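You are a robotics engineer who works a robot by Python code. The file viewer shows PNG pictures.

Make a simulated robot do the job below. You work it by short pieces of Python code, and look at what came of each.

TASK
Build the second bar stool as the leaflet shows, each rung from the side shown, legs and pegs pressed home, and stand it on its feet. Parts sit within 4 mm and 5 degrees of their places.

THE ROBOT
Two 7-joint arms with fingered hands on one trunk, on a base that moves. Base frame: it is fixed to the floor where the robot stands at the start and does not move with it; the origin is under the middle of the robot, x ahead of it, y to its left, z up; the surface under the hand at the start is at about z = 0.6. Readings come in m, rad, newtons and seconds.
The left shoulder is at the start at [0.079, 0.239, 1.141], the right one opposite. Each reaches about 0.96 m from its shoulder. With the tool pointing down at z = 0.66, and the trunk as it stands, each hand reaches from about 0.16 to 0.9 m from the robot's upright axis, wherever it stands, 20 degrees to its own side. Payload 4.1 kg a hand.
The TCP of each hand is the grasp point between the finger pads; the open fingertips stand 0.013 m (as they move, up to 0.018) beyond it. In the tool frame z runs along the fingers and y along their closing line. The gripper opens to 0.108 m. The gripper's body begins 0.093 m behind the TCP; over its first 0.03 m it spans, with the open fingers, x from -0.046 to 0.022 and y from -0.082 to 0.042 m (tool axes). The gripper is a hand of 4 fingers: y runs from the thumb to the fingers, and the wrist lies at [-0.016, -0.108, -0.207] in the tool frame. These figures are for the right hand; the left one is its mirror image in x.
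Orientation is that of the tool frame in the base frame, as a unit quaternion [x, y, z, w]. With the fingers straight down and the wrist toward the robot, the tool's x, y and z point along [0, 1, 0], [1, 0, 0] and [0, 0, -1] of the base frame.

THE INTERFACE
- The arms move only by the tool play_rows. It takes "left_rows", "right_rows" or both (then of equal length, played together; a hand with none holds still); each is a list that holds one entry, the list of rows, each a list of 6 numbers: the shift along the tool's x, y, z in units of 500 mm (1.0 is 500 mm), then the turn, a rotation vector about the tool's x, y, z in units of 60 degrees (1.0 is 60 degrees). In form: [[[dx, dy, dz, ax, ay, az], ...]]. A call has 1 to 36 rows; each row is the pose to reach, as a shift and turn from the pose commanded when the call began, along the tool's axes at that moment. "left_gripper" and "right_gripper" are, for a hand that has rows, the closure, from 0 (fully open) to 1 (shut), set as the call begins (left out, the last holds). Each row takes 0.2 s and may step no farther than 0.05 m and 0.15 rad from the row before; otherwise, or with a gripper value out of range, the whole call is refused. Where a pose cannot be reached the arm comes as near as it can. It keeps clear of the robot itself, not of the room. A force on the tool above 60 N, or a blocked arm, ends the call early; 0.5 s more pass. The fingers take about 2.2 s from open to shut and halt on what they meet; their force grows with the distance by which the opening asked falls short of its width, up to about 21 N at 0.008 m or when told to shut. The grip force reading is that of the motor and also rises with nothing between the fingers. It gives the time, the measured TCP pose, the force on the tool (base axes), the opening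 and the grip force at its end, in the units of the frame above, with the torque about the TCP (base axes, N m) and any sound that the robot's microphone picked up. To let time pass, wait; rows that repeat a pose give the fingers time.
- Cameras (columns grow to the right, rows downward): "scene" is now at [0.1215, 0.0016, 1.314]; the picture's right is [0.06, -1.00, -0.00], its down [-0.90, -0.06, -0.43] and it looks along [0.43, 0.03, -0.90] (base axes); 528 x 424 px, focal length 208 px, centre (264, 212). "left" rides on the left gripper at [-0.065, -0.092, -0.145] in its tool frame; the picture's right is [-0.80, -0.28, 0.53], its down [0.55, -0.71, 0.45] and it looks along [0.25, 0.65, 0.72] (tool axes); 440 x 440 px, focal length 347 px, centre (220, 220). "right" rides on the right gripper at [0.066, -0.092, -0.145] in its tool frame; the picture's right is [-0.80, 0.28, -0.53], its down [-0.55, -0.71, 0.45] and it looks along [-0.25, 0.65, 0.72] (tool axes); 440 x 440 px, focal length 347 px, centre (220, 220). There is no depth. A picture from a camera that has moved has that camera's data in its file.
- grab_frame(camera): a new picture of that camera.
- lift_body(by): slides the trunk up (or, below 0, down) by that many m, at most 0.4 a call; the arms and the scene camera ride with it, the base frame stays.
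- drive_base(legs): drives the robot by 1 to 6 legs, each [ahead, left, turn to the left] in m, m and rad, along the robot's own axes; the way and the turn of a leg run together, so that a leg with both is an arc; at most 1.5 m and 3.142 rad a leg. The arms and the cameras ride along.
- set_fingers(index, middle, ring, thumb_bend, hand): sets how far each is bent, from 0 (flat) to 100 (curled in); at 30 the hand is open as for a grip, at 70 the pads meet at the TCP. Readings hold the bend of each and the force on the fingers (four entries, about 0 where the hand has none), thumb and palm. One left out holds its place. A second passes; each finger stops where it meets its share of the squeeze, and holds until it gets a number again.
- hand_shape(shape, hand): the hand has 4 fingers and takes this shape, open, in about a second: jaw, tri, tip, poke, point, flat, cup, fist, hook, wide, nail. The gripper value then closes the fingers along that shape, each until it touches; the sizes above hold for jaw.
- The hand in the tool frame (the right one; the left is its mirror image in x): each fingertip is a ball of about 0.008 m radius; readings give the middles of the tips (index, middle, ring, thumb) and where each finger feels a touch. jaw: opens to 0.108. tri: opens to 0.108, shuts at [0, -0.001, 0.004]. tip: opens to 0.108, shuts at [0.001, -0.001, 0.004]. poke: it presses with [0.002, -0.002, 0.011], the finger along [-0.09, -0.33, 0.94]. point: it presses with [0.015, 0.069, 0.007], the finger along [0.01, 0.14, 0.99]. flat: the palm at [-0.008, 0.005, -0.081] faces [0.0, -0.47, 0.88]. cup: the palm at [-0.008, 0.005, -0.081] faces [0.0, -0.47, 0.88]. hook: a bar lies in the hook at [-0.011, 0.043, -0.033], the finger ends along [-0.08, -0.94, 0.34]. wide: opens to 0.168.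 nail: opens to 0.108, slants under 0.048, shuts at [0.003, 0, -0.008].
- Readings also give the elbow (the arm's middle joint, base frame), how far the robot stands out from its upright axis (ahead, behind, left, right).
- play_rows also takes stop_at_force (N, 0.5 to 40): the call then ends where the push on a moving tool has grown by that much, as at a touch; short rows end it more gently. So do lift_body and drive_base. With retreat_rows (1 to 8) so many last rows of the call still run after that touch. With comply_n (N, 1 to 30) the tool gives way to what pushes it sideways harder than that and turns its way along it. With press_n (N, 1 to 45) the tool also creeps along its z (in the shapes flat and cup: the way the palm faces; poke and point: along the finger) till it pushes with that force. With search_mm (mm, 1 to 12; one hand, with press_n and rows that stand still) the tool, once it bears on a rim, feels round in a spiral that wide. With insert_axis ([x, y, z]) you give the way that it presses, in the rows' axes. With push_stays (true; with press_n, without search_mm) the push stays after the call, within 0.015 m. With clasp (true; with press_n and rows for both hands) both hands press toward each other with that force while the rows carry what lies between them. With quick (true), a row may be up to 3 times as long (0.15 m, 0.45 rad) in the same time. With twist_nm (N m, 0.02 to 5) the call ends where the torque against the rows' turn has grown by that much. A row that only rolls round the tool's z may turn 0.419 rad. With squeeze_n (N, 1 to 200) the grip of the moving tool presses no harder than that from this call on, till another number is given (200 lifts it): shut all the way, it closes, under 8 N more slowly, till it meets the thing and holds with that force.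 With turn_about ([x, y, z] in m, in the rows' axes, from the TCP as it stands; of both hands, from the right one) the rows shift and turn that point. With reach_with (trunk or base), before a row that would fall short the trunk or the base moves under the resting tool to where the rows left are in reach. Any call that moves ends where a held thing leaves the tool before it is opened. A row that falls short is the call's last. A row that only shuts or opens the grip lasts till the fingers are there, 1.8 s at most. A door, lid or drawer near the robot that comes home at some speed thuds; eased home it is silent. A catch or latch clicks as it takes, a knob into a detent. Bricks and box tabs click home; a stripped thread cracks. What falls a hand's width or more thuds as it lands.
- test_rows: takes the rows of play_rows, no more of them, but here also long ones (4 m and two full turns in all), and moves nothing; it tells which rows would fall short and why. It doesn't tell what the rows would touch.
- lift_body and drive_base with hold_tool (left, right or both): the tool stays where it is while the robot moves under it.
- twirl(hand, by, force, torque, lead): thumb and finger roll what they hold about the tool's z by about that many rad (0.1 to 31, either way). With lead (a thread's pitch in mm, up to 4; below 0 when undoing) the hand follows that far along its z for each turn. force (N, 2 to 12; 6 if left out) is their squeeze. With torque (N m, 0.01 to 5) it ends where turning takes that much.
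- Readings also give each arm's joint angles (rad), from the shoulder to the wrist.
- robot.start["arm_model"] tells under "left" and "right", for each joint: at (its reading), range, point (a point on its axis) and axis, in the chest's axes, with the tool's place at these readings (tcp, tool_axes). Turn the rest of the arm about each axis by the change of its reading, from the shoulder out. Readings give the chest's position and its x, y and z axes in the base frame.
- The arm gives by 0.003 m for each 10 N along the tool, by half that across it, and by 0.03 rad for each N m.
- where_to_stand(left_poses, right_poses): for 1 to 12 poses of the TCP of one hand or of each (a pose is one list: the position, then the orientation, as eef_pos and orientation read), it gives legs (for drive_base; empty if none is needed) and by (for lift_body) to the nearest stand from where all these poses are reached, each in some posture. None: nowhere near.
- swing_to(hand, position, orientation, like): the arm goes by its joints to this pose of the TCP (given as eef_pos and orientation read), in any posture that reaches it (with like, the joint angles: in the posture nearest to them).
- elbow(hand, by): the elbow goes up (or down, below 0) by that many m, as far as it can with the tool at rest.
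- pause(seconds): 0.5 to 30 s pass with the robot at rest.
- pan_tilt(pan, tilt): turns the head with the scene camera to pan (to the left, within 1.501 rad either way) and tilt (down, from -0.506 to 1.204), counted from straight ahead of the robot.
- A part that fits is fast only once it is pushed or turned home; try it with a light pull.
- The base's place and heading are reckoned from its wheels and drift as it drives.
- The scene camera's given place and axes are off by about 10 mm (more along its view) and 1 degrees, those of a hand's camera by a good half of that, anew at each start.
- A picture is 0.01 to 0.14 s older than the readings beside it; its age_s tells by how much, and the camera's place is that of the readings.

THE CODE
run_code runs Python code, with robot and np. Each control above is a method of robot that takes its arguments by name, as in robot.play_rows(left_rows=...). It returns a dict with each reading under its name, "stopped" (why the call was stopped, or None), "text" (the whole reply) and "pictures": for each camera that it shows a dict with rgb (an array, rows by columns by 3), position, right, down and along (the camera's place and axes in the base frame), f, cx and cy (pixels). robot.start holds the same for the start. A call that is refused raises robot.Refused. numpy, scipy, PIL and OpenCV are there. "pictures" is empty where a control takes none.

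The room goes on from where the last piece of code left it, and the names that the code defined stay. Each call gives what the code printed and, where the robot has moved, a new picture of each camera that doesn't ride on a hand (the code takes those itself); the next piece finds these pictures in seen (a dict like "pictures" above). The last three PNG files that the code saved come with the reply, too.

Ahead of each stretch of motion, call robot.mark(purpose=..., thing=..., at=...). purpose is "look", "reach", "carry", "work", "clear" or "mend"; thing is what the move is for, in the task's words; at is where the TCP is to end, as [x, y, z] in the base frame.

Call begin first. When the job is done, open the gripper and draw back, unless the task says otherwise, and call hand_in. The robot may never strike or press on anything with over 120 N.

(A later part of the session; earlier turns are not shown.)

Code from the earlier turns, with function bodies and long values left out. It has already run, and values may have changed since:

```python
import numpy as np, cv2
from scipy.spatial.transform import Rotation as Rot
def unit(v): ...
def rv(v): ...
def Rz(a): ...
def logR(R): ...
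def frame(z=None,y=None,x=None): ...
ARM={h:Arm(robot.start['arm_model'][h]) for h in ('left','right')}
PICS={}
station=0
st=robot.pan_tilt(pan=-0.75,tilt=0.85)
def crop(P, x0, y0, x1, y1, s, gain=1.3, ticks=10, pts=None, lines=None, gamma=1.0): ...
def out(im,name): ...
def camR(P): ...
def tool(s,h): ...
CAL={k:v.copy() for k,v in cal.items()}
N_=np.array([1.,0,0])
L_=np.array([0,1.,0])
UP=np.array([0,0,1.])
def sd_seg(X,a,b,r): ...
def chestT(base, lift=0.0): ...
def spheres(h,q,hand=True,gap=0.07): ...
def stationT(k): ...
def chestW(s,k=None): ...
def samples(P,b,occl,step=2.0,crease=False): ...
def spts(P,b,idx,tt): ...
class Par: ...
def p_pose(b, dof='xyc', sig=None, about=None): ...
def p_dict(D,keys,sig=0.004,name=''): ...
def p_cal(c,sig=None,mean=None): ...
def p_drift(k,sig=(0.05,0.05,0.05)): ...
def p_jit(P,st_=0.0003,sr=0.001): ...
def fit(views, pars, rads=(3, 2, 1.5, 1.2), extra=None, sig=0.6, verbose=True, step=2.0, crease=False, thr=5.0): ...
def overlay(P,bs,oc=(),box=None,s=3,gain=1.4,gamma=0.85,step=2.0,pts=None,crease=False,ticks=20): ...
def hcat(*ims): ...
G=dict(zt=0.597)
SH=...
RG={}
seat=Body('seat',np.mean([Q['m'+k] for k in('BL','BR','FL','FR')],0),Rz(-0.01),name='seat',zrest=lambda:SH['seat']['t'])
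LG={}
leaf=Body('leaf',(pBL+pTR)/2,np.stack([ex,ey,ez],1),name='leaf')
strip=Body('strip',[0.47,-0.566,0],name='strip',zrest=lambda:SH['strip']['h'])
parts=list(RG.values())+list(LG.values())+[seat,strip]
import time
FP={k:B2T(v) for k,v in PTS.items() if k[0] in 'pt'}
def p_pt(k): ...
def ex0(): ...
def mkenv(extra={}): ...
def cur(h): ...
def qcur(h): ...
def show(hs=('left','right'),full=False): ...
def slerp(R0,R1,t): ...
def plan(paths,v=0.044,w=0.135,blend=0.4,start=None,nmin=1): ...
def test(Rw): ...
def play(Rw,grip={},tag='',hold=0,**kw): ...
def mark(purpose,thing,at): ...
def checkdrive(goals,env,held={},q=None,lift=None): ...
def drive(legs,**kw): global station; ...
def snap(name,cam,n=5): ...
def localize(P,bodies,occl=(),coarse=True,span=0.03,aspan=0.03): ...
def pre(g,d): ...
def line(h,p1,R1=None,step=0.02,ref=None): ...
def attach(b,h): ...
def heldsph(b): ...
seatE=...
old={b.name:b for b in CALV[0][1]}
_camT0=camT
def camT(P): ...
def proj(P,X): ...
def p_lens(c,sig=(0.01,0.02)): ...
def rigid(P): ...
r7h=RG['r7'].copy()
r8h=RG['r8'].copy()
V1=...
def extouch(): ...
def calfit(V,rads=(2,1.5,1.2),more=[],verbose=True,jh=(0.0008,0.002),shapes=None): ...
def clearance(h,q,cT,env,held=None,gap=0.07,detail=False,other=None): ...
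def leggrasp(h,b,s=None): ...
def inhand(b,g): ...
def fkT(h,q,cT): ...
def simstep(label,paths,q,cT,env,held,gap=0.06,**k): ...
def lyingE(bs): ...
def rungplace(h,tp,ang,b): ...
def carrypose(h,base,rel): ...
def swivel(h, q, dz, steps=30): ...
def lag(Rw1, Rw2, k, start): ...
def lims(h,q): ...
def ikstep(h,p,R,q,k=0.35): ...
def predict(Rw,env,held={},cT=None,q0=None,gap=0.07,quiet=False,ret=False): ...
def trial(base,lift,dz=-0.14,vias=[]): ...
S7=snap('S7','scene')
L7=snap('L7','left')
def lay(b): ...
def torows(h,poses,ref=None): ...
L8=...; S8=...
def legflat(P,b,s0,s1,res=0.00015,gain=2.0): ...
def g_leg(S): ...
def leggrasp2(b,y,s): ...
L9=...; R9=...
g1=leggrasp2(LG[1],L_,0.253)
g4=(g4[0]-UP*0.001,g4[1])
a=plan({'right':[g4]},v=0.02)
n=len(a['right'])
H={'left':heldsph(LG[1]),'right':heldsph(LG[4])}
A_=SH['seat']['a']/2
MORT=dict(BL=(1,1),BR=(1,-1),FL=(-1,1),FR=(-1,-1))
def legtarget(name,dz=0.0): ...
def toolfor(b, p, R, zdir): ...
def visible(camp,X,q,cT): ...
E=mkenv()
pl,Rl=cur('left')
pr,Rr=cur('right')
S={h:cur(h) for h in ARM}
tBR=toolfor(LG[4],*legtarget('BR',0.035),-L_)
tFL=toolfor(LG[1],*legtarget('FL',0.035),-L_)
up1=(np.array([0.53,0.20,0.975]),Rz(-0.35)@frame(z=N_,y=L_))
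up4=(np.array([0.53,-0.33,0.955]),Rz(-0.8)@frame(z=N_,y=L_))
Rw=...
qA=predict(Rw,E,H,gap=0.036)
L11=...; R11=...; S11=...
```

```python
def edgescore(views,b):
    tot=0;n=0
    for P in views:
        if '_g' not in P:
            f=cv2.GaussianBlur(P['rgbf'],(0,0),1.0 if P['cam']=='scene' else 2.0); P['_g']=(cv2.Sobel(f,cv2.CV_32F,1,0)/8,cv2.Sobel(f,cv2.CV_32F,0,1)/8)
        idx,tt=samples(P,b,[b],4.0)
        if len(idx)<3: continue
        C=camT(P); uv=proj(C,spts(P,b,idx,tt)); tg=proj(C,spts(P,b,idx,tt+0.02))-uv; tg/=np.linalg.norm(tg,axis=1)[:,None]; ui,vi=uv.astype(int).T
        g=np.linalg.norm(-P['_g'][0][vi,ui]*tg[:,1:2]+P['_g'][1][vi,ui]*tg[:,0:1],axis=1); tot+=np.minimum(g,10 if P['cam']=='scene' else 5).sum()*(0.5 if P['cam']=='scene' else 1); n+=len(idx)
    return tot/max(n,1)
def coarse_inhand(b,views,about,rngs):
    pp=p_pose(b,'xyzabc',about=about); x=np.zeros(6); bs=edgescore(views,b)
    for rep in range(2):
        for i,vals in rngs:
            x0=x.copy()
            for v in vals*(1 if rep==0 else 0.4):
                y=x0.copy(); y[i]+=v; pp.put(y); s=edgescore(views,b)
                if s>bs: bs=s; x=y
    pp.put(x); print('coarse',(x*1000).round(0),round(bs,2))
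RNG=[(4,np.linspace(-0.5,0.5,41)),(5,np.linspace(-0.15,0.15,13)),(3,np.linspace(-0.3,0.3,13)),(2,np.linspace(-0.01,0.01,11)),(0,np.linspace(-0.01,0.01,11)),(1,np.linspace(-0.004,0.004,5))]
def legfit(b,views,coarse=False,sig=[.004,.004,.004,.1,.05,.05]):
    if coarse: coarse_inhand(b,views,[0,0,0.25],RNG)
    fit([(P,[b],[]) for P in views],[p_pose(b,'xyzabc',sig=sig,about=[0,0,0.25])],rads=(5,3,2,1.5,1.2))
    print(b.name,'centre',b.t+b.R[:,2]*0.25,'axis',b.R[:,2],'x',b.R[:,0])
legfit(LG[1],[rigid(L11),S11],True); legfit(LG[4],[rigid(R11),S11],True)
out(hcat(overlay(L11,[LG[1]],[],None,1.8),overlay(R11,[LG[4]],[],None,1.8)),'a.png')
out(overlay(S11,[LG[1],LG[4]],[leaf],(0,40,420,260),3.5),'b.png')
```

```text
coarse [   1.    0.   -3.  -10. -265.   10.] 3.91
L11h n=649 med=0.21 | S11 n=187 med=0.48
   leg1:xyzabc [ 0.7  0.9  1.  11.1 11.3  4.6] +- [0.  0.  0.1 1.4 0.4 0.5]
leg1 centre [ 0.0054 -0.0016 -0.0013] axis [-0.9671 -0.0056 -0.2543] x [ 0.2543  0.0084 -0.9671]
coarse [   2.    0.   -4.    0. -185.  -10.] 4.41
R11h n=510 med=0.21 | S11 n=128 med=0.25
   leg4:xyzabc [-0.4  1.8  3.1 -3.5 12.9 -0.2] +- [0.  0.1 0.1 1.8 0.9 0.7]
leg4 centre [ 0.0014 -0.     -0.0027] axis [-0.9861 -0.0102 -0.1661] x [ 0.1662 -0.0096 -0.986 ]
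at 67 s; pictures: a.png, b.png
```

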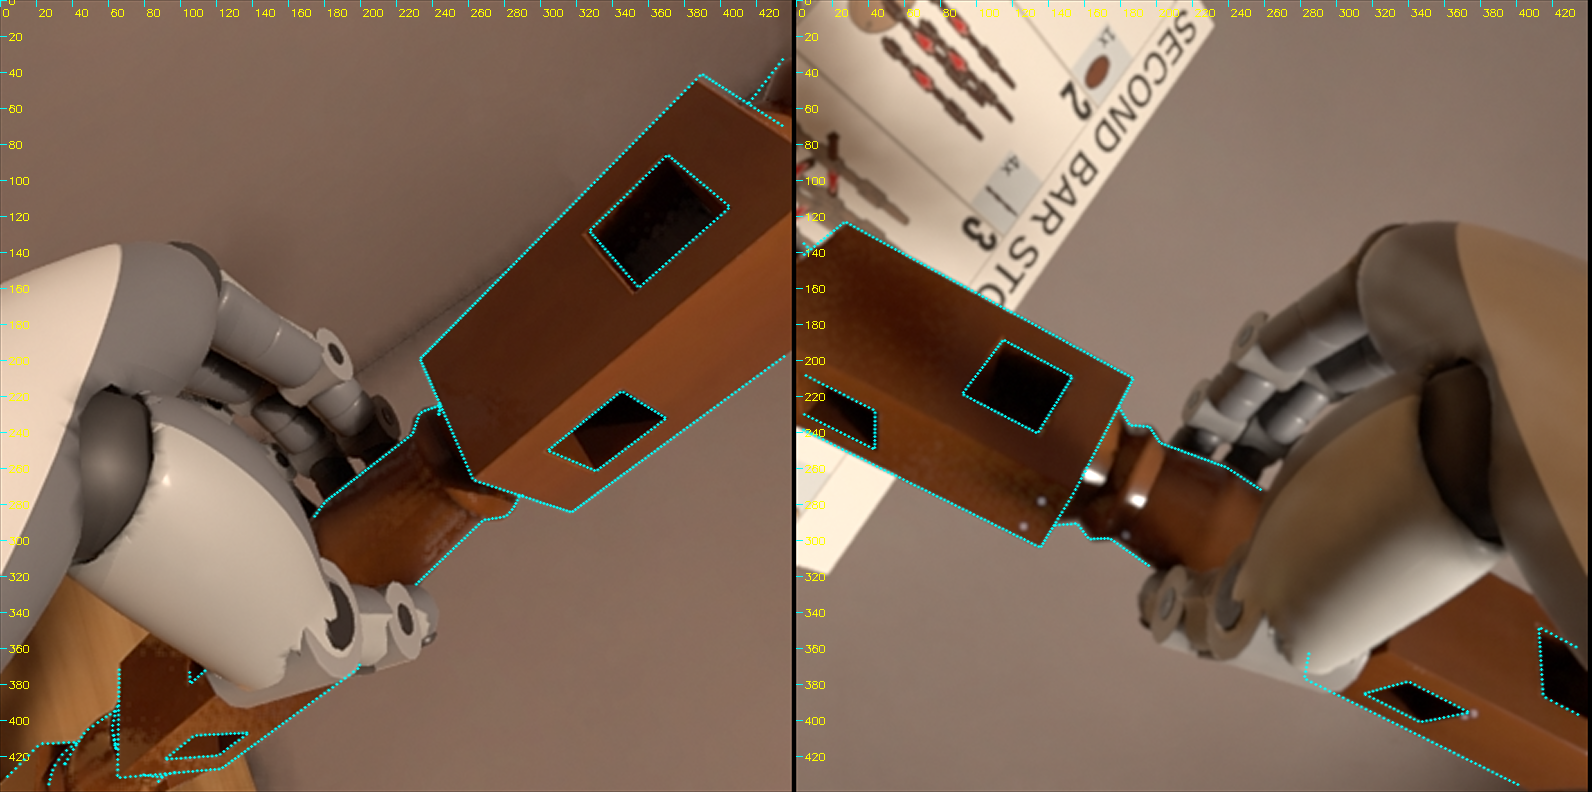

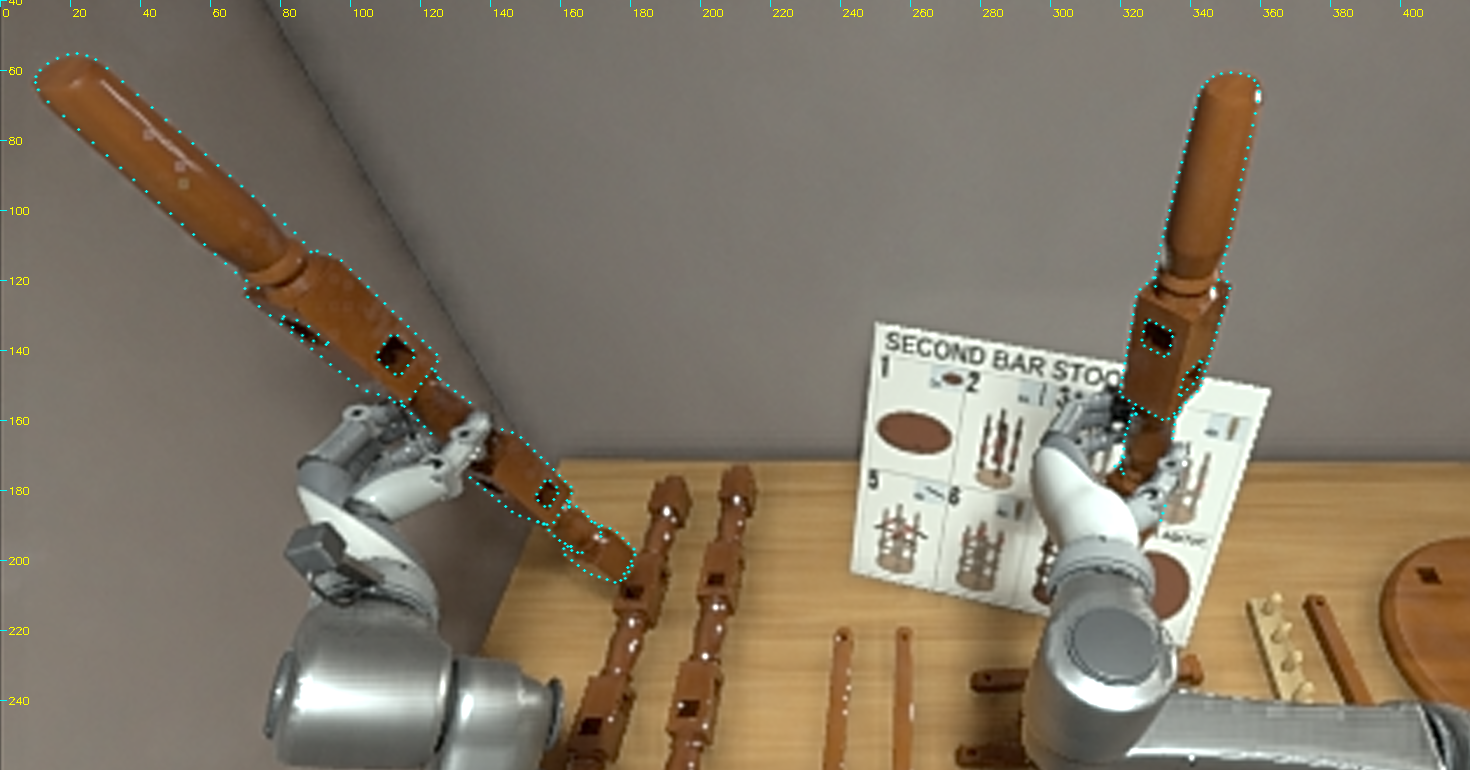

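```python
H={'left':heldsph(LG[1]),'right':heldsph(LG[4])}
def plumb(h,b,p=None,yaw=0.0):
    p0,R=cur(h); a=R@b.R[:,2]; v=np.cross(a,UP); Q=Rz(yaw)@rv(unit(v)*np.arcsin(np.linalg.norm(v)))@R
    return (p0 if p is None else np.array(p)),Q
Rw=plan({'left':[plumb('left',LG[1],(0.52,0.15,0.965),-0.25)],'right':[plumb('right',LG[4],(0.52,-0.38,0.95),-0.25)]},w=0.11)
qA=predict(Rw,E,H,gap=0.036); legs=checkdrive([(-0.03,-0.69,0.0)],mkenv(seatE),H,qA)
if test(Rw):
    mark('carry','the two outer legs to the seat',tBR[0])
    play(Rw); show()
    legs=checkdrive([(-0.03,-0.69,0.0)],mkenv(seatE),H)
```

```text
left rows 6 err 0.000/0.00 margin 0.13 qend [-0.09  0.53 -0.22  2.38 -0.23 -0.94  2.11] leg2:held@5=0.052
  right rows 6 err 0.000/0.00 margin 0.25 qend [ 0.46  0.52 -0.97  2.16 -0.77 -1.75 -0.19] leaf:held@0=0.058
legs [[0.013, -0.535, -0.002]] left/lwall:elb@0.0=0.075 left/leaf:held@1.0=0.076 right/leaf:held@0.2=0.058 right/seat:held@0.6=0.045 right/pegs:held@0.4=0.030
  test: every row is in reach
t=68.5 stopped=None base [-0.044 -0.155  0.002] chest z 1.159 | left_touch: [[-0.0084, 0.0146, 0.0032], [0.01, 0.0145, 0.0032], [0.0274, 0.0146, 0.0004], [0.0023, -0.0201, 0.0018]] | right_touch: [[0.0086, 0.0172, 0.0023], [-0.0102, 0.016, 0.0027], [-0.0274, 0.016, -0.0013], [-0.0014, -0.018, 0.0015]] | left joints allow a turn about the tool's z of: [5.934, -1.396] | right joints allow a turn about the tool's z of: [2.443, -0.524]
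  left p [0.52   0.1519 0.9644] F [ 1.1  0.3 -3.3] M [-0.03 -0.04  0.01] gap 0.0251 grip 21.0 ff [10.2, 6.4, 2.2, 0.0, 18.5, 0.0] q [-0.1   0.53 -0.21  2.38 -0.22 -0.94  2.1 ]
  right p [ 0.5206 -0.3783  0.9523] F [-0.9  0.3 -3.1] M [-0.01 -0.02  0.02] gap 0.0275 grip 21.5 ff [11.3, 5.5, 2.4, 0.0, 19.0, 0.0] q [ 0.51  0.55 -1.02  2.17 -0.74 -1.79 -0.16]
legs [[0.013, -0.535, -0.002]] left/lwall:elb@0.0=0.075 left/leaf:held@1.0=0.078 right/leaf:held@0.2=0.060 right/seat:held@0.6=0.048 right/pegs:held@0.4=0.033
at 68 s; pictures: scene
```

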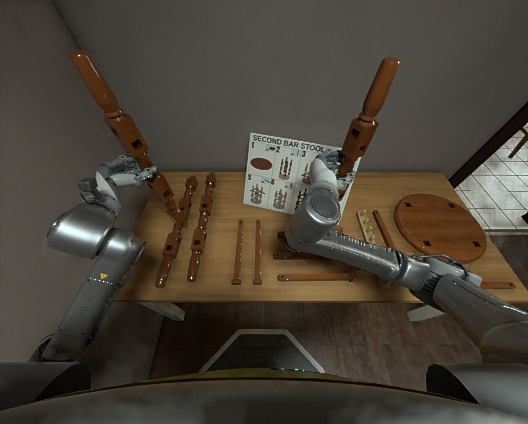

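```python
drive(legs); show()
S12=snap('S12','scene'); L12=snap('L12','left'); R12=snap('R12','right')
static=[RG[k] for k in ('r1','r2','r3','r4','r5','r6')]+[LG[2],seat,strip]
localize(S12,static,[leaf,LG[1],LG[4]])
legfit(LG[1],[rigid(L12),S12]); legfit(LG[4],[rigid(R12),S12])
out(hcat(overlay(L12,[LG[1]]+static,[],None,1.8),overlay(R12,[LG[4]]+static,[],None,1.8)),'a.png')
out(overlay(S12,parts,[leaf],(40,30,460,330),3.5),'b.png')
```

```text
t=72.3 stopped=None base [-0.028 -0.703  0.014] chest z 1.159 | left_touch: [[-0.0097, 0.0143, 0.0028], [0.0097, 0.015, 0.0031], [0.0265, 0.0154, 0.0016], [0.0025, -0.0198, 0.0007]] | right_touch: [[0.0091, 0.0177, 0.0036], [-0.0095, 0.0159, 0.003], [-0.0267, 0.0163, -0.0007], [-0.0002, -0.0179, 0.0007]]
  left p [ 0.5309 -0.3878  0.9647] F [ 0.5 -0.1 -3.4] M [-0.    0.01 -0.01] gap 0.0267 grip 21.4 ff [10.3, 6.6, 2.4, 0.0, 18.6, 0.0] q [-0.1   0.53 -0.21  2.38 -0.22 -0.94  2.1 ]
  right p [ 0.5391 -0.9173  0.9519] F [ 0.4  0.8 -3. ] M [-0.02 -0.    0.02] gap 0.0279 grip 20.6 ff [10.7, 5.5, 2.2, 0.1, 18.2, 0.1] q [ 0.51  0.55 -1.02  2.17 -0.74 -1.79 -0.15]
coarse [17.0645 -0.     -0.003  -0.005 ]
S12 n=624 med=0.15
   base [1.2 0.9 1.5] +- [0.1 0.3 0.5]
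base now [-0.0271 -0.7046  0.0109]
L12h n=658 med=0.21 | S12 n=195 med=0.23
   leg1:xyzabc [  0.6  -0.2  -1.3   7.5 -12.1   3. ] +- [0.  0.  0.1 1.6 0.4 0.5]
leg1 centre [ 0.006  -0.0018 -0.0026] axis [-0.9639 -0.0066 -0.266 ] x [ 0.2659  0.0165 -0.9639]
R12h n=425 med=0.34 | S12 n=139 med=0.32
   leg4:xyzabc [ -0.5  -0.9   0.8   7.3 -22.8   1.1] +- [0.  0.1 0.1 3.2 1.2 0.8]
leg4 centre [ 0.0009 -0.0009 -0.002 ] axis [-0.982  -0.01   -0.1886] x [ 0.1887 -0.0023 -0.982 ]
at 72 s; pictures: scene, a.png, b.png
```

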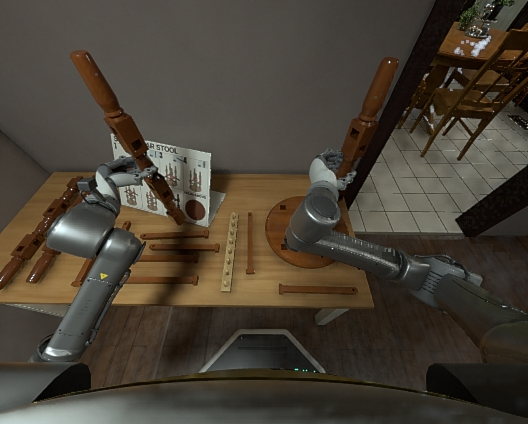

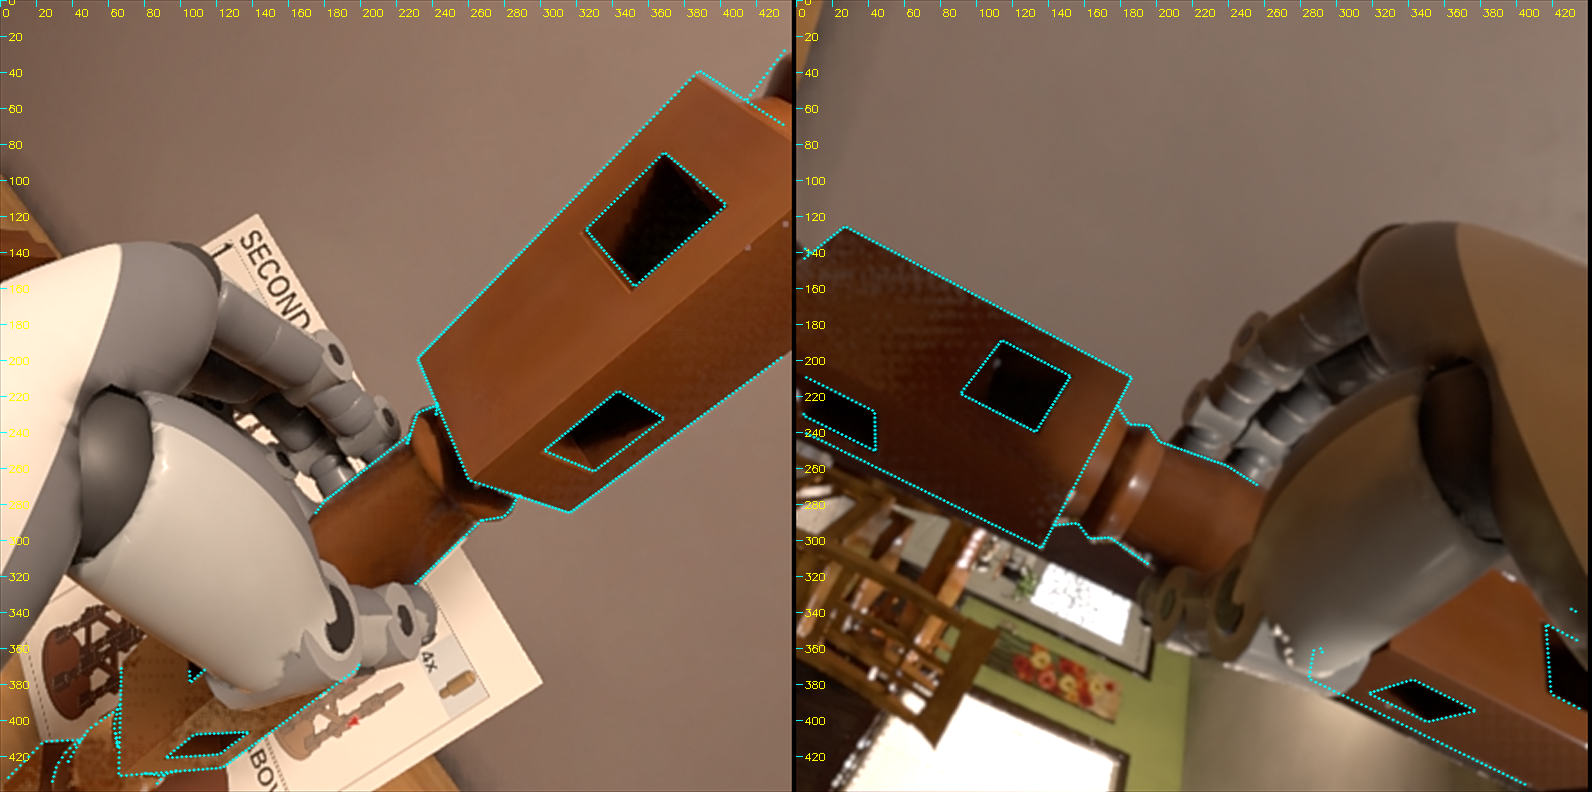

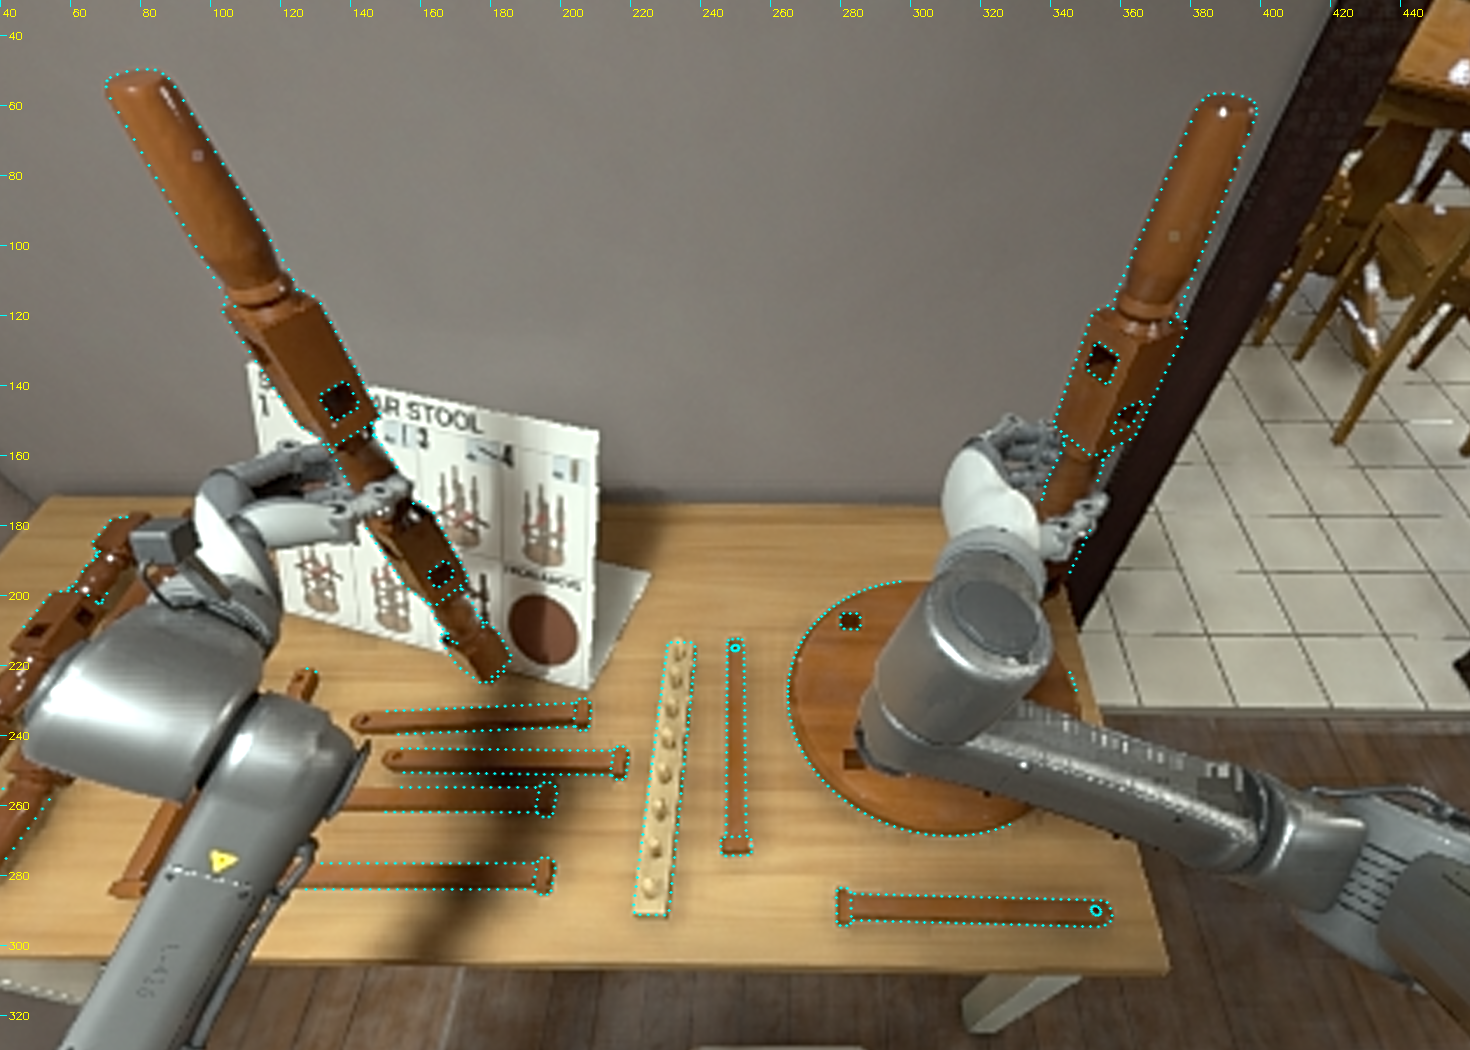

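```python
MOUNT={}
for h in ARM:
    ts=[];Rs=[]
    for P in PICS.values():
        if P['cam']==h:
            p,R=tool(P['state'],h); ts.append(R.T@(P['position']-p)); Rs.append(R.T@camR(P))
    Rm=Rot.from_matrix(np.array(Rs)).mean().as_matrix(); MOUNT[h]=(np.mean(ts,0),Rm)
    print(h,np.mean(ts,0),np.std(ts,0),np.std([logR(Rm.T@r) for r in Rs],0))
TJ={}
def tkey(s,h): return (h,tuple(s[h+'_eef_pos']),tuple(s[h+'_orientation']))
def toolT(s,h,k=None):
    t,R=stationT(station if k is None else k); p,Q=tool(s,h); j=TJ.get(tkey(s,h))
    if j is not None: p=p+Q@j[:3]; Q=Q@rv(j[3:])
    return t+R@p,R@Q
def cur(h):
    t,R=stationT(station); p,Q=tool(st,h); return t+R@p,R@Q
def camT(P):
    if P['cam']=='scene': return _camT0(P)
    h=P['cam']; p,R=toolT(P['state'],h,P['station']); p=p+R@MOUNT[h][0]; R=R@MOUNT[h][1]; c=CAL[h]; p=p+R@c[:3]; R=R@rv(c[3:6])
    return dict(position=p,right=R[:,0],down=R[:,1],along=R[:,2],f=P['f'],cx=P['cx'],cy=P['cy'],rgbf=P['rgbf'],rgb=P['rgb'])
def p_tj(s,h,st_=0.0007,sr=0.004):
    k=tkey(s,h); TJ.setdefault(k,np.zeros(6))
    return Par(6,lambda:TJ[k].copy(),lambda x:TJ.__setitem__(k,np.array(x)),np.r_[[st_]*3,[sr]*3],1,'jit',np.zeros(6))
def jitpars(V):
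    pp=[];seen_=set()
    for P,bs,_ in V:
        hs={b.parent for b in bs if isinstance(b.parent,str)}|({P['cam']}-{'scene'})
        for h in hs:
            if tkey(P['state'],h) not in seen_: seen_.add(tkey(P['state'],h)); pp.append(p_tj(P['state'],h))
        if P['cam']=='scene' and id(P) not in seen_: seen_.add(id(P)); pp.append(p_jit(P,0.0004,0.0007))
    return pp
def rigid(P): return P
LGo={k:old['leg%d'%k] for k in (1,3,4)}
def sub(bs): return [LGo[int(b.name[3])] if b.name in('leg1','leg3','leg4') else b for b in bs]
V2=[(PICS[P['name'].rstrip('h')],sub(bs),oc) for P,bs,oc in V1]
l1a=LG[1].copy(); l4a=LG[4].copy(); r7b=RG['r7'].copy(); r8b=RG['r8'].copy(); r7b.dof='';r8b.dof=''
still=[RG[k] for k in ('r1','r2','r3','r4','r5','r6')]+[LG[2],seat,strip]
V2+=[(S7,still+list(LGo.values()),[leaf,r7h,r8h]),(L7,still+[LGo[4]],[leaf,r7h,r8h]),(L8,[LGo[1]],[]),(L9,[LGo[1]],[]),(R9,[LGo[1],LG[2],LGo[3],LGo[4]],[]),(S8,still+list(LGo.values()),[leaf]),
     (L11,[l1a],[]),(R11,[l4a],[]),(S11,still+[l1a,l4a],[leaf]),(L12,[l1a],[]),(R12,[l4a],[]),(S12,still+[l1a,l4a],[leaf])]
def allshape(): return [p_dict(SH['rung'],['w','h','L','th','wh','xh','rh'],0.002),p_dict(SH['seat'],['R','t','a','m'],0.003),p_dict(SH['leg'],['b','tl','tw','z1','lo','D','e','m','r2','r3','r4','r6','f0','f1','H'],0.002),p_dict(SH['strip'],['a','b','h'],0.004)]
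def calfit(V,rads=(2,1.5,1.2),more=[],verbose=True,shapes=None,step=2.5):
    bs=[]
    for P,b_,_ in V:
        for b in b_:
            if b not in bs: bs.append(b)
    pp=[p_pose(b,getattr(b,'dof','xyc' if b.zrest else 'xyzabc'),about={'rung':[0.12,0,0],'leg':[0,0,0.25]}.get(b.kind)) for b in bs if getattr(b,'dof',1)]
    for p_ in pp: p_.name='jit'
    ks=sorted({P['station'] for P,_,_ in V}-{0})
    return fit(V,pp+(allshape() if shapes is None else shapes)+[p_dict(G,['zt'],0.01)]+[p_cal(c) for c in CAL]+[p_pt(k) for k in FP]+jitpars(V)+[p_drift(k) for k in ks]+more,rads=rads,extra=lambda:list(ex0())+[(G['zt']-0.5986)/0.0005]+extouch(),verbose=verbose,step=step)
t0=time.time(); calfit(V2,rads=(3,2,1.5)); print(time.time()-t0)
print(np.std(np.array(list(TJ.values())),0))
for b in (l1a,l4a): print(b.name,'centre',b.t+b.R[:,2]*0.25,'axis',b.R[:,2],'x',b.R[:,0])
```

```text
left [-0.0658 -0.0915 -0.1435] [0.001  0.0006 0.0008] [0.0013 0.0013 0.0015]
right [ 0.0663 -0.0921 -0.1444] [0.0009 0.0008 0.001 ] [0.0013 0.0011 0.0006]
S0 n=1005 med=0.12 | S1 n=597 med=0.12 | S2 n=719 med=0.13 | R0 n=779 med=0.16 | L0 n=145 med=0.20 | S3 n=970 med=0.14 | L1 n=674 med=0.18 | R1 n=77 med=0.16 | S4 n=834 med=0.17 | L2 n=411 med=0.15 | R2 n=198 med=0.35 | L3 n=418 med=0.32 | R4 n=220 med=0.15 | S5 n=701 med=0.14 | L4 n=570 med=0.18 | S6 n=815 med=0.15 | L6 n=682 med=0.20 | R6 n=766 med=0.28 | L6 n=279 med=0.23 | R6 n=229 med=0.10 | S7 n=596 med=0.15 | L7 n=484 med=0.21 | L8 n=377 med=0.24 | L9 n=431 med=0.26 | R9 n=1155 med=0.26 | S8 n=706 med=0.15 | L11 n=556 med=0.58 | R11 n=424 med=0.30 | S11 n=657 med=0.16 | L12 n=560 med=0.27 | R12 n=365 med=0.59 | S12 n=801 med=0.15
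   ['w', 'h', 'L', 'th', 'wh', 'xh', 'rh'] [ 19.7  19.4 250.5  13.1  30.2 234.5   4.6] +- [0.1 0.1 0.2 0.1 0.1 0.2 0.1]
   ['R', 't', 'a', 'm'] [166.9  31.1 186.   23.9] +- [0.1 0.1 0.2 0.1]
   ['b', 'tl', 'tw', 'z1', 'lo', 'D', 'e', 'm', 'r2', 'r3', 'r4', 'r6', 'f0', 'f1', 'H'] [ 39.5  19.5  23.8  51.2 154.  175.   24.8  20.9  15.6  18.5  15.6  13.5  18.8  14.5 501.7] +- [0.  0.3 0.2 0.2 0.1 0.2 0.  0.  0.1 0.  0.1 0.2 0.1 0.1 0.3]
   ['a', 'b', 'h'] [318.5  32.   17.7] +- [0.3 0.1 0.2]
   ['zt'] [599.5] +- [0.3]
   cal scene [ 3.8  3.4 12.5 10.1  0.7 -3.7] +- [0.3 0.4 0.5 0.5 0.5 0.5]
   cal left [ 3.5 -6.2 -7.  -8.4 -3.7 -4.2] +- [0.4 0.4 0.3 1.4 1.4 1.3]
   cal right [ 0.8 -0.3 -3.2 -0.9  1.  -2.3] +- [0.5 0.5 0.3 1.9 1.8 1.5]
   drift 1 [-3.2 -5.9  3.1] +- [0.5 0.6 0.6]
   drift 2 [-4.6 -2.5  1.1] +- [0.4 0.6 0.7]
   drift 3 [-1.1 -3.6 -2. ] +- [0.8 0.9 1. ]
44.431209325790405
[0.0005 0.0004 0.0006 0.0033 0.0028 0.0025]
leg1 centre [ 0.0053 -0.0025 -0.0013] axis [-0.9656 -0.0057 -0.2601] x [ 0.26    0.0123 -0.9655]
leg4 centre [ 0.001  -0.0011 -0.0016] axis [-0.9841 -0.0125 -0.1773] x [ 0.1774 -0.01   -0.9841]
at 72 s; pictures: none, as the robot has not moved
```

```python
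ZT=G['zt']
for b,a in ((LG[1],l1a),(LG[4],l4a)): b.t=a.t.copy(); b.R=a.R.copy()
def legfit(b,views,coarse=False,sig=[.003,.003,.003,.05,.03,.03],more=[],others=[],rads=(4,2.5,1.5,1.2)):
    if coarse: coarse_inhand(b,views,[0,0,0.25],RNG)
    V=[(P,[b]+(others if P['cam']!=b.parent else []),[leaf]+[x for x in LG.values() if x is not b]) for P in views]
    fit(V,[p_pose(b,'xyzabc',sig=sig,about=[0,0,0.25])]+jitpars(V)+more,rads=rads)
    p,R=b.pose(dict(state=st,station=station))
    print(b.name,'in hand: centre',b.t+b.R[:,2]*0.25,'axis',b.R[:,2],'| world shoulder',p,'axis',R[:,2],'x',R[:,0])
legfit(LG[4],[R12,S12],others=still); legfit(LG[1],[L12,S12],others=still)
H={'left':heldsph(LG[1]),'right':heldsph(LG[4])}
tBR=toolfor(LG[4],*legtarget('BR',0.033),-L_)
Rw=plan({'right':[pre(tBR,0.025),tBR]},v=0.035,w=0.11)
q=predict(Rw,mkenv(),H,gap=0.036); cam=camT(S12)['position']; print([round(visible(cam,legtarget('BR',z)[0],q,chestW(st)),3) for z in (0,0.04,0.08,0.2)])
if test(Rw):
    mark('carry','leg to the far right mortise',tBR[0])
    play(Rw,hold=1); show()
    S13=snap('S13','scene',8); R13=snap('R13','right'); L13=snap('L13','left')
    out(hcat(overlay(S13,[LG[4],seat],[leaf],(250,100,400,280),6),crop(S13,300,170,360,230,10,1.6,gamma=0.8)),'a.png')
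    out(hcat(overlay(L13,[LG[1],LG[4],seat],[],None,1.8),overlay(R13,[LG[4],seat],[],None,1.8)),'b.png')
```

```text
R12 n=448 med=0.23 | S12 n=766 med=0.13
   leg4:xyzabc [ 0.1 -0.2 -0.2 17.1 -5.  -0.3] +- [0.  0.1 0.1 2.8 0.9 0.7]
leg4 in hand: centre [ 0.0012 -0.0013 -0.0019] axis [-0.9832 -0.0091 -0.1824] | world shoulder [ 0.5397 -0.9222  0.7014] axis [-0.0098  0.0101  0.9999] x [-0.5001  0.8659 -0.0136]
L12 n=681 med=0.13 | S12 n=830 med=0.14
   leg1:xyzabc [ 0.1  0.2  0.2  0.5 -2.2  1.3] +- [0.  0.  0.1 1.2 0.4 0.4]
leg1 in hand: centre [ 0.0054 -0.0024 -0.0011] axis [-0.965  -0.0068 -0.2622] | world shoulder [ 0.5303 -0.3923  0.7098] axis [-0.0076  0.0013  1.    ] x [-0.824   0.5666 -0.007 ]
  right rows 8 err 0.000/0.00 margin 0.23 qend [ 0.6   0.18 -0.58  1.42 -0.94 -1.7  -0.1 ] 
[np.float64(-0.017), np.float64(-0.002), np.float64(0.016), np.float64(0.026)]
  test: every row is in reach
t=74.7 stopped=None base [-0.028 -0.705  0.012] chest z 1.160 | left_touch: [[-0.0096, 0.0143, 0.0032], [0.01, 0.0146, 0.0019], [0.027, 0.016, 0.0005], [0.0024, -0.0193, 0.0009]] | right_touch: [[0.0092, 0.0167, 0.003], [-0.0087, 0.0158, 0.0031], [-0.0266, 0.0161, -0.0007], [-0.0015, -0.0177, 0.0009]] | right joints allow a turn about the tool's z of: [1.571, -2.269]
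  left p [ 0.5323 -0.3915  0.9646] F [-0.5 -0.3 -3.3] M [-0.01  0.02  0.  ] gap 0.0269 grip 20.6 ff [10.1, 6.6, 2.5, 0.0, 18.5, 0.0] q [-0.1   0.53 -0.21  2.39 -0.22 -0.94  2.1 ]
  right p [ 0.651  -0.9704  0.9144] F [ 0.1  0.5 -2.8] M [-0.03  0.01  0.01] gap 0.0279 grip 20.9 ff [10.3, 5.7, 2.2, 0.1, 17.9, 0.1] q [ 0.62  0.22 -0.63  1.43 -0.9  -1.74 -0.07]
at 75 s; pictures: scene, a.png, b.png
```

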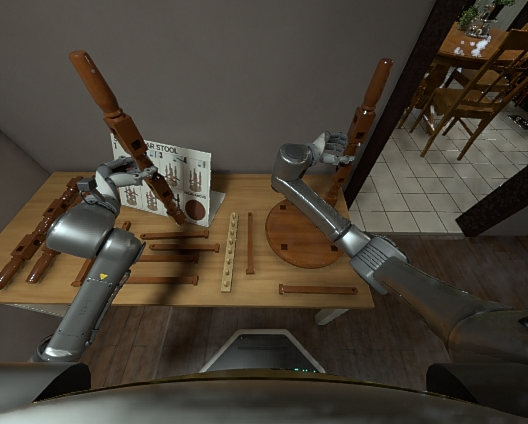

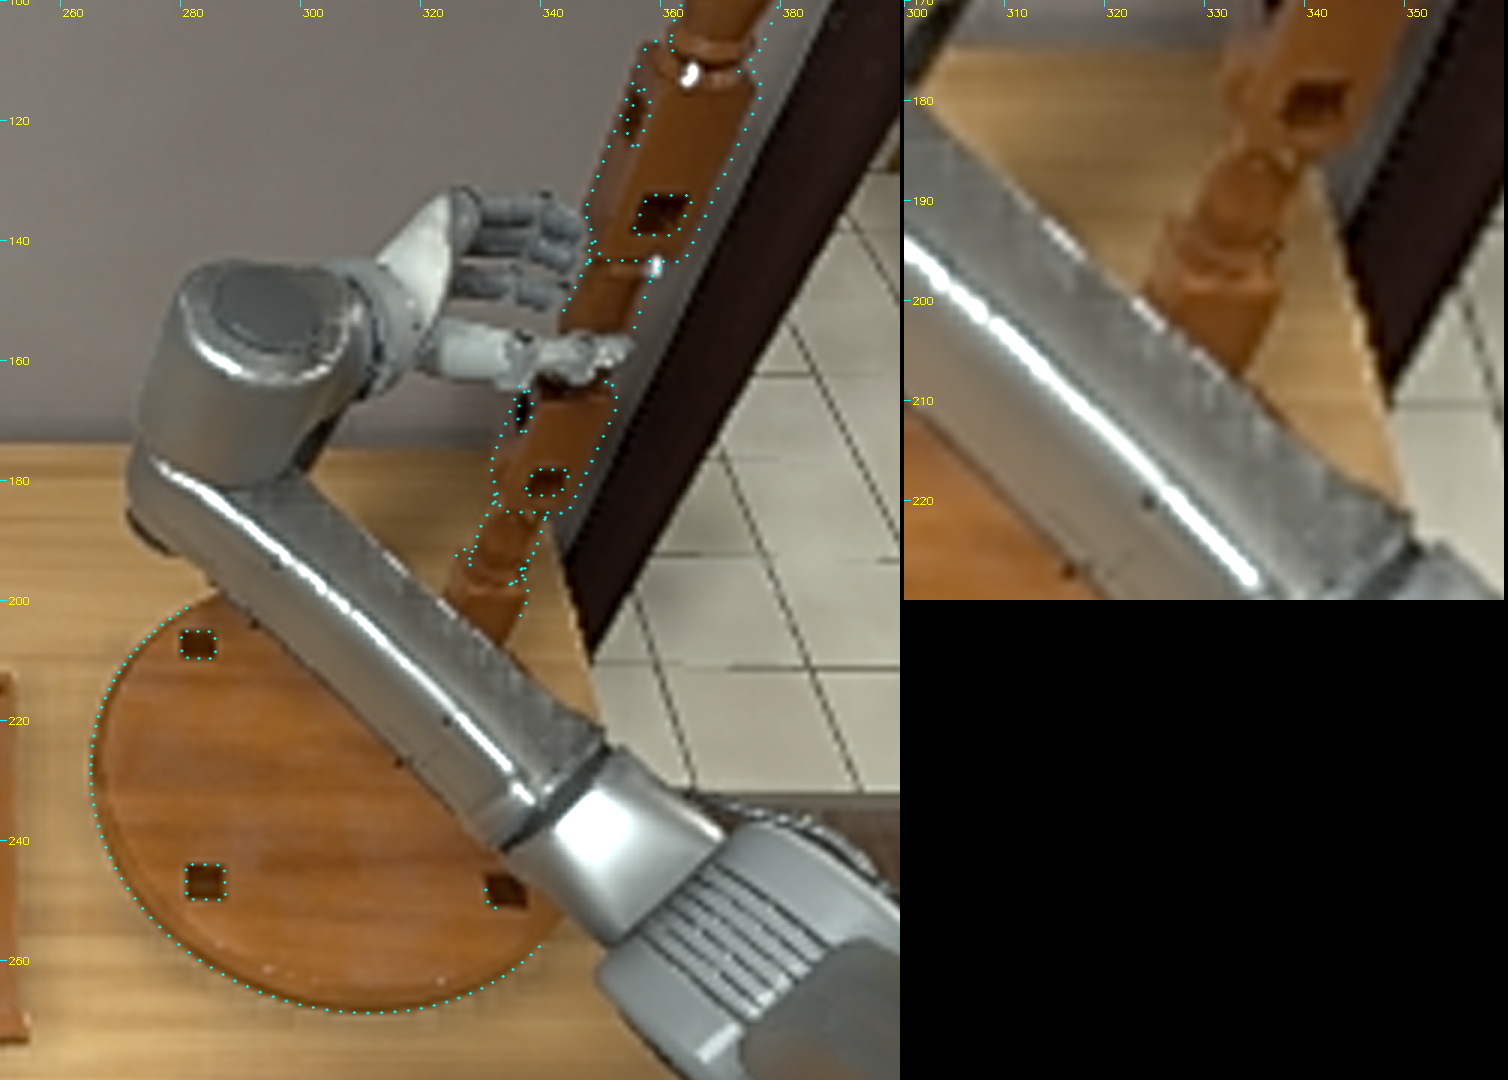

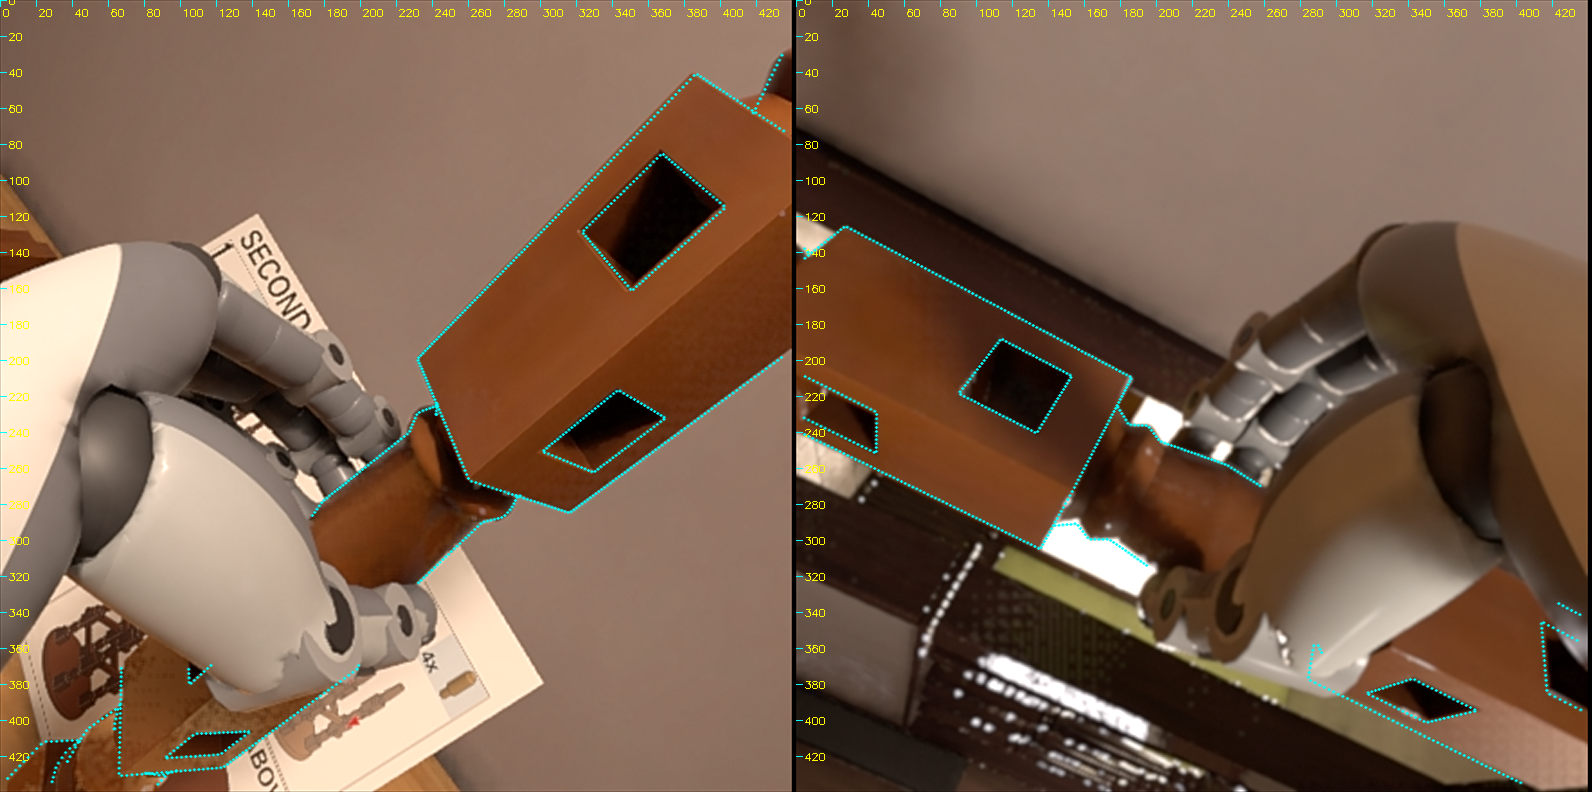

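```python
def now(b): return b.pose(dict(state=st,station=station))
def legerr(b,name):
    p,R=now(b); pt,Rt=legtarget(name); tip=p-R[:,2]*0.0195
    yaw=np.arctan2(R[:,0]@Rt[:,0],abs(R[:,0]@Rt[:,1]))*-np.sign(R[:,0]@Rt[:,1])
    print('  %s vs %s: tip offset mm %s shoulder height mm %.1f tilt mrad %s yaw mrad %.0f'%(b.name,name,((tip-pt)[:2]*1000).round(1),(p[2]-pt[2])*1000,(R[:2,2]*1000).round(0),yaw*1000))
def moved(h,b,p,Rb):
    # tool pose (in reading terms) that takes held b from where it is to (p,Rb)
    p0,R0=now(b); D=Rb@R0.T; tp,tR=cur(h); return p+D@(tp-p0),D@tR
def legpose(b,name,dz):
    p,R=legtarget(name,dz); s=np.sign(now(b)[1][:,0]@R[:,1]); return p,frame(z=UP,x=s*R[:,1])
V=[(S13,[LG[4],seat]+still[:6]+[strip],[leaf,LG[1]]),(R13,[LG[4]],[]),(S12,[seat,LG[4]]+still[:6]+[strip],[leaf,LG[1]])]
fit(V,[p_pose(LG[4],'xyzabc',sig=[.002,.002,.002,.03,.02,.02],about=[0,0,0.25]),p_pose(seat,'xyc',sig=[.002,.002,.005])]+jitpars(V),rads=(2.5,1.5,1.2))
legerr(LG[4],'BR'); print(TJ[tkey(st,'right')])
```

```text
S13 n=752 med=0.14 | R13 n=518 med=0.42 | S12 n=695 med=0.13
   leg4:xyzabc [-0.1 -0.2 -0.9 -0.5  1.3 -7.5] +- [0.  0.1 0.1 2.2 1.1 0.8]
   seat:xyc [-0.   0.3 -0.4] +- [0.3 0.3 3.6]
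  leg4 vs BR: tip offset mm [-0.7  0.2] shoulder height mm 33.0 tilt mrad [8. 0.] yaw mrad 2
[ 0.0003  0.0003 -0.0004  0.0003 -0.0037  0.    ]
at 75 s; pictures: none, as the robot has not moved
```

```python
b=LG[4]; a1=moved('right',b,*legpose(b,'BR',0.025)); a2=moved('right',b,*legpose(b,'BR',0.0))
rows=line('right',*a1,step=0.004)+line('right',*a2,step=0.003,ref=a1)
mark('work','press the leg into the seat',a2[0])
z0=cur('right')[0][2]
play({'right':rows},stop_at_force=8); show(['right'],True); print('down by',z0-cur('right')[0][2])
```

```text
t=77.6 stopped=None base [-0.028 -0.705  0.012] chest z 1.160 | left_touch: [[-0.0088, 0.0132, 0.0035], [0.0098, 0.0144, 0.0028], [0.0269, 0.0154, 0.0009], [0.0019, -0.0199, 0.0007]] | right_touch: [[0.0092, 0.0162, 0.0031], [-0.0088, 0.0161, 0.0026], [-0.0276, 0.0166, -0.0013], [-0.0017, -0.0186, 0.0007]] | right joints allow a turn about the tool's z of: [1.396, -2.269]
  right p [ 0.6499 -0.9674  0.8821] F [ 0.4  0.1 -1.2] M [-0.02  0.03  0.02] gap 0.0279 grip 20.8 ff [10.2, 5.5, 2.3, 0.0, 17.8, 0.1] q [ 0.59  0.2  -0.65  1.38 -0.92 -1.71  0.  ]
     tips [[0.0098, 0.0211, 0.0046], [-0.0099, 0.0206, 0.0048], [-0.0278, 0.0216, -0.0004], [-0.0014, -0.0239, 0.0016]] bend [60.0, 61.0, 60.0, 57.0]
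down by 0.032299999999999995
at 78 s; pictures: scene
```

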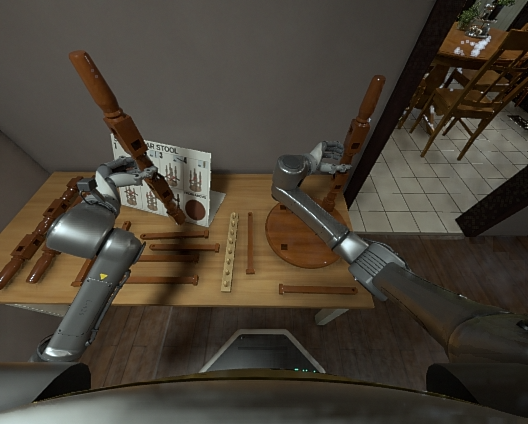

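```python
p,R=cur('right')
play({'right':line('right',p-UP*0.012,R,0.002)},stop_at_force=25); show(['right'],True); print('down by',p[2]-cur('right')[0][2])
S14=snap('S14','scene',8); R14=snap('R14','right')
legfit(b,[S14,R14],others=still); legerr(b,'BR')
out(hcat(overlay(S14,[LG[4],seat],[leaf],(250,100,400,280),5),overlay(R14,[LG[4]],[],None,1.8)),'a.png')
```

```text
t=79.5 stopped=None base [-0.028 -0.705  0.012] chest z 1.160 | left_touch: [[-0.0084, 0.0137, 0.0033], [0.01, 0.0151, 0.0017], [0.0269, 0.0149, 0.0018], [0.002, -0.0203, 0.0006]] | right_touch: [[0.0081, 0.0157, 0.0031], [-0.0108, 0.0151, 0.0021], [-0.027, 0.0157, -0.0015], [-0.0014, -0.0184, 0.0008]] | right joints allow a turn about the tool's z of: [1.396, -2.269] | heard: snap
  right p [ 0.649  -0.971   0.8746] F [ 0.7 -5.8 13.3] M [-0.01  0.02 -0.03] gap 0.0272 grip 21.1 ff [10.5, 4.8, 1.9, 0.0, 16.7, 0.0] q [ 0.58  0.2  -0.65  1.36 -0.92 -1.7   0.03]
     tips [[0.0086, 0.0199, 0.0038], [-0.0105, 0.0208, 0.0038], [-0.0278, 0.0216, -0.0004], [-0.0011, -0.0228, 0.003]] bend [61.0, 61.0, 61.0, 58.0]
down by 0.007499999999999951
S14 n=779 med=0.15 | R14 n=334 med=0.35
   leg4:xyzabc [ -2.9  -0.7  -2.7  -2.3  12.3 -13.5] +- [0.2 0.1 0.2 2.2 2.4 1.3]
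leg4 in hand: centre [-0.0018 -0.0021 -0.0054] axis [-0.9856  0.0111 -0.169 ] | world shoulder [ 0.6447 -0.9649  0.6288] axis [ 0.0121 -0.0045  0.9999] x [0.0103 0.9999 0.0044]
  leg4 vs BR: tip offset mm [-4.   2.4] shoulder height mm -1.8 tilt mrad [12. -4.] yaw mrad 6
at 80 s; pictures: scene, a.png
```

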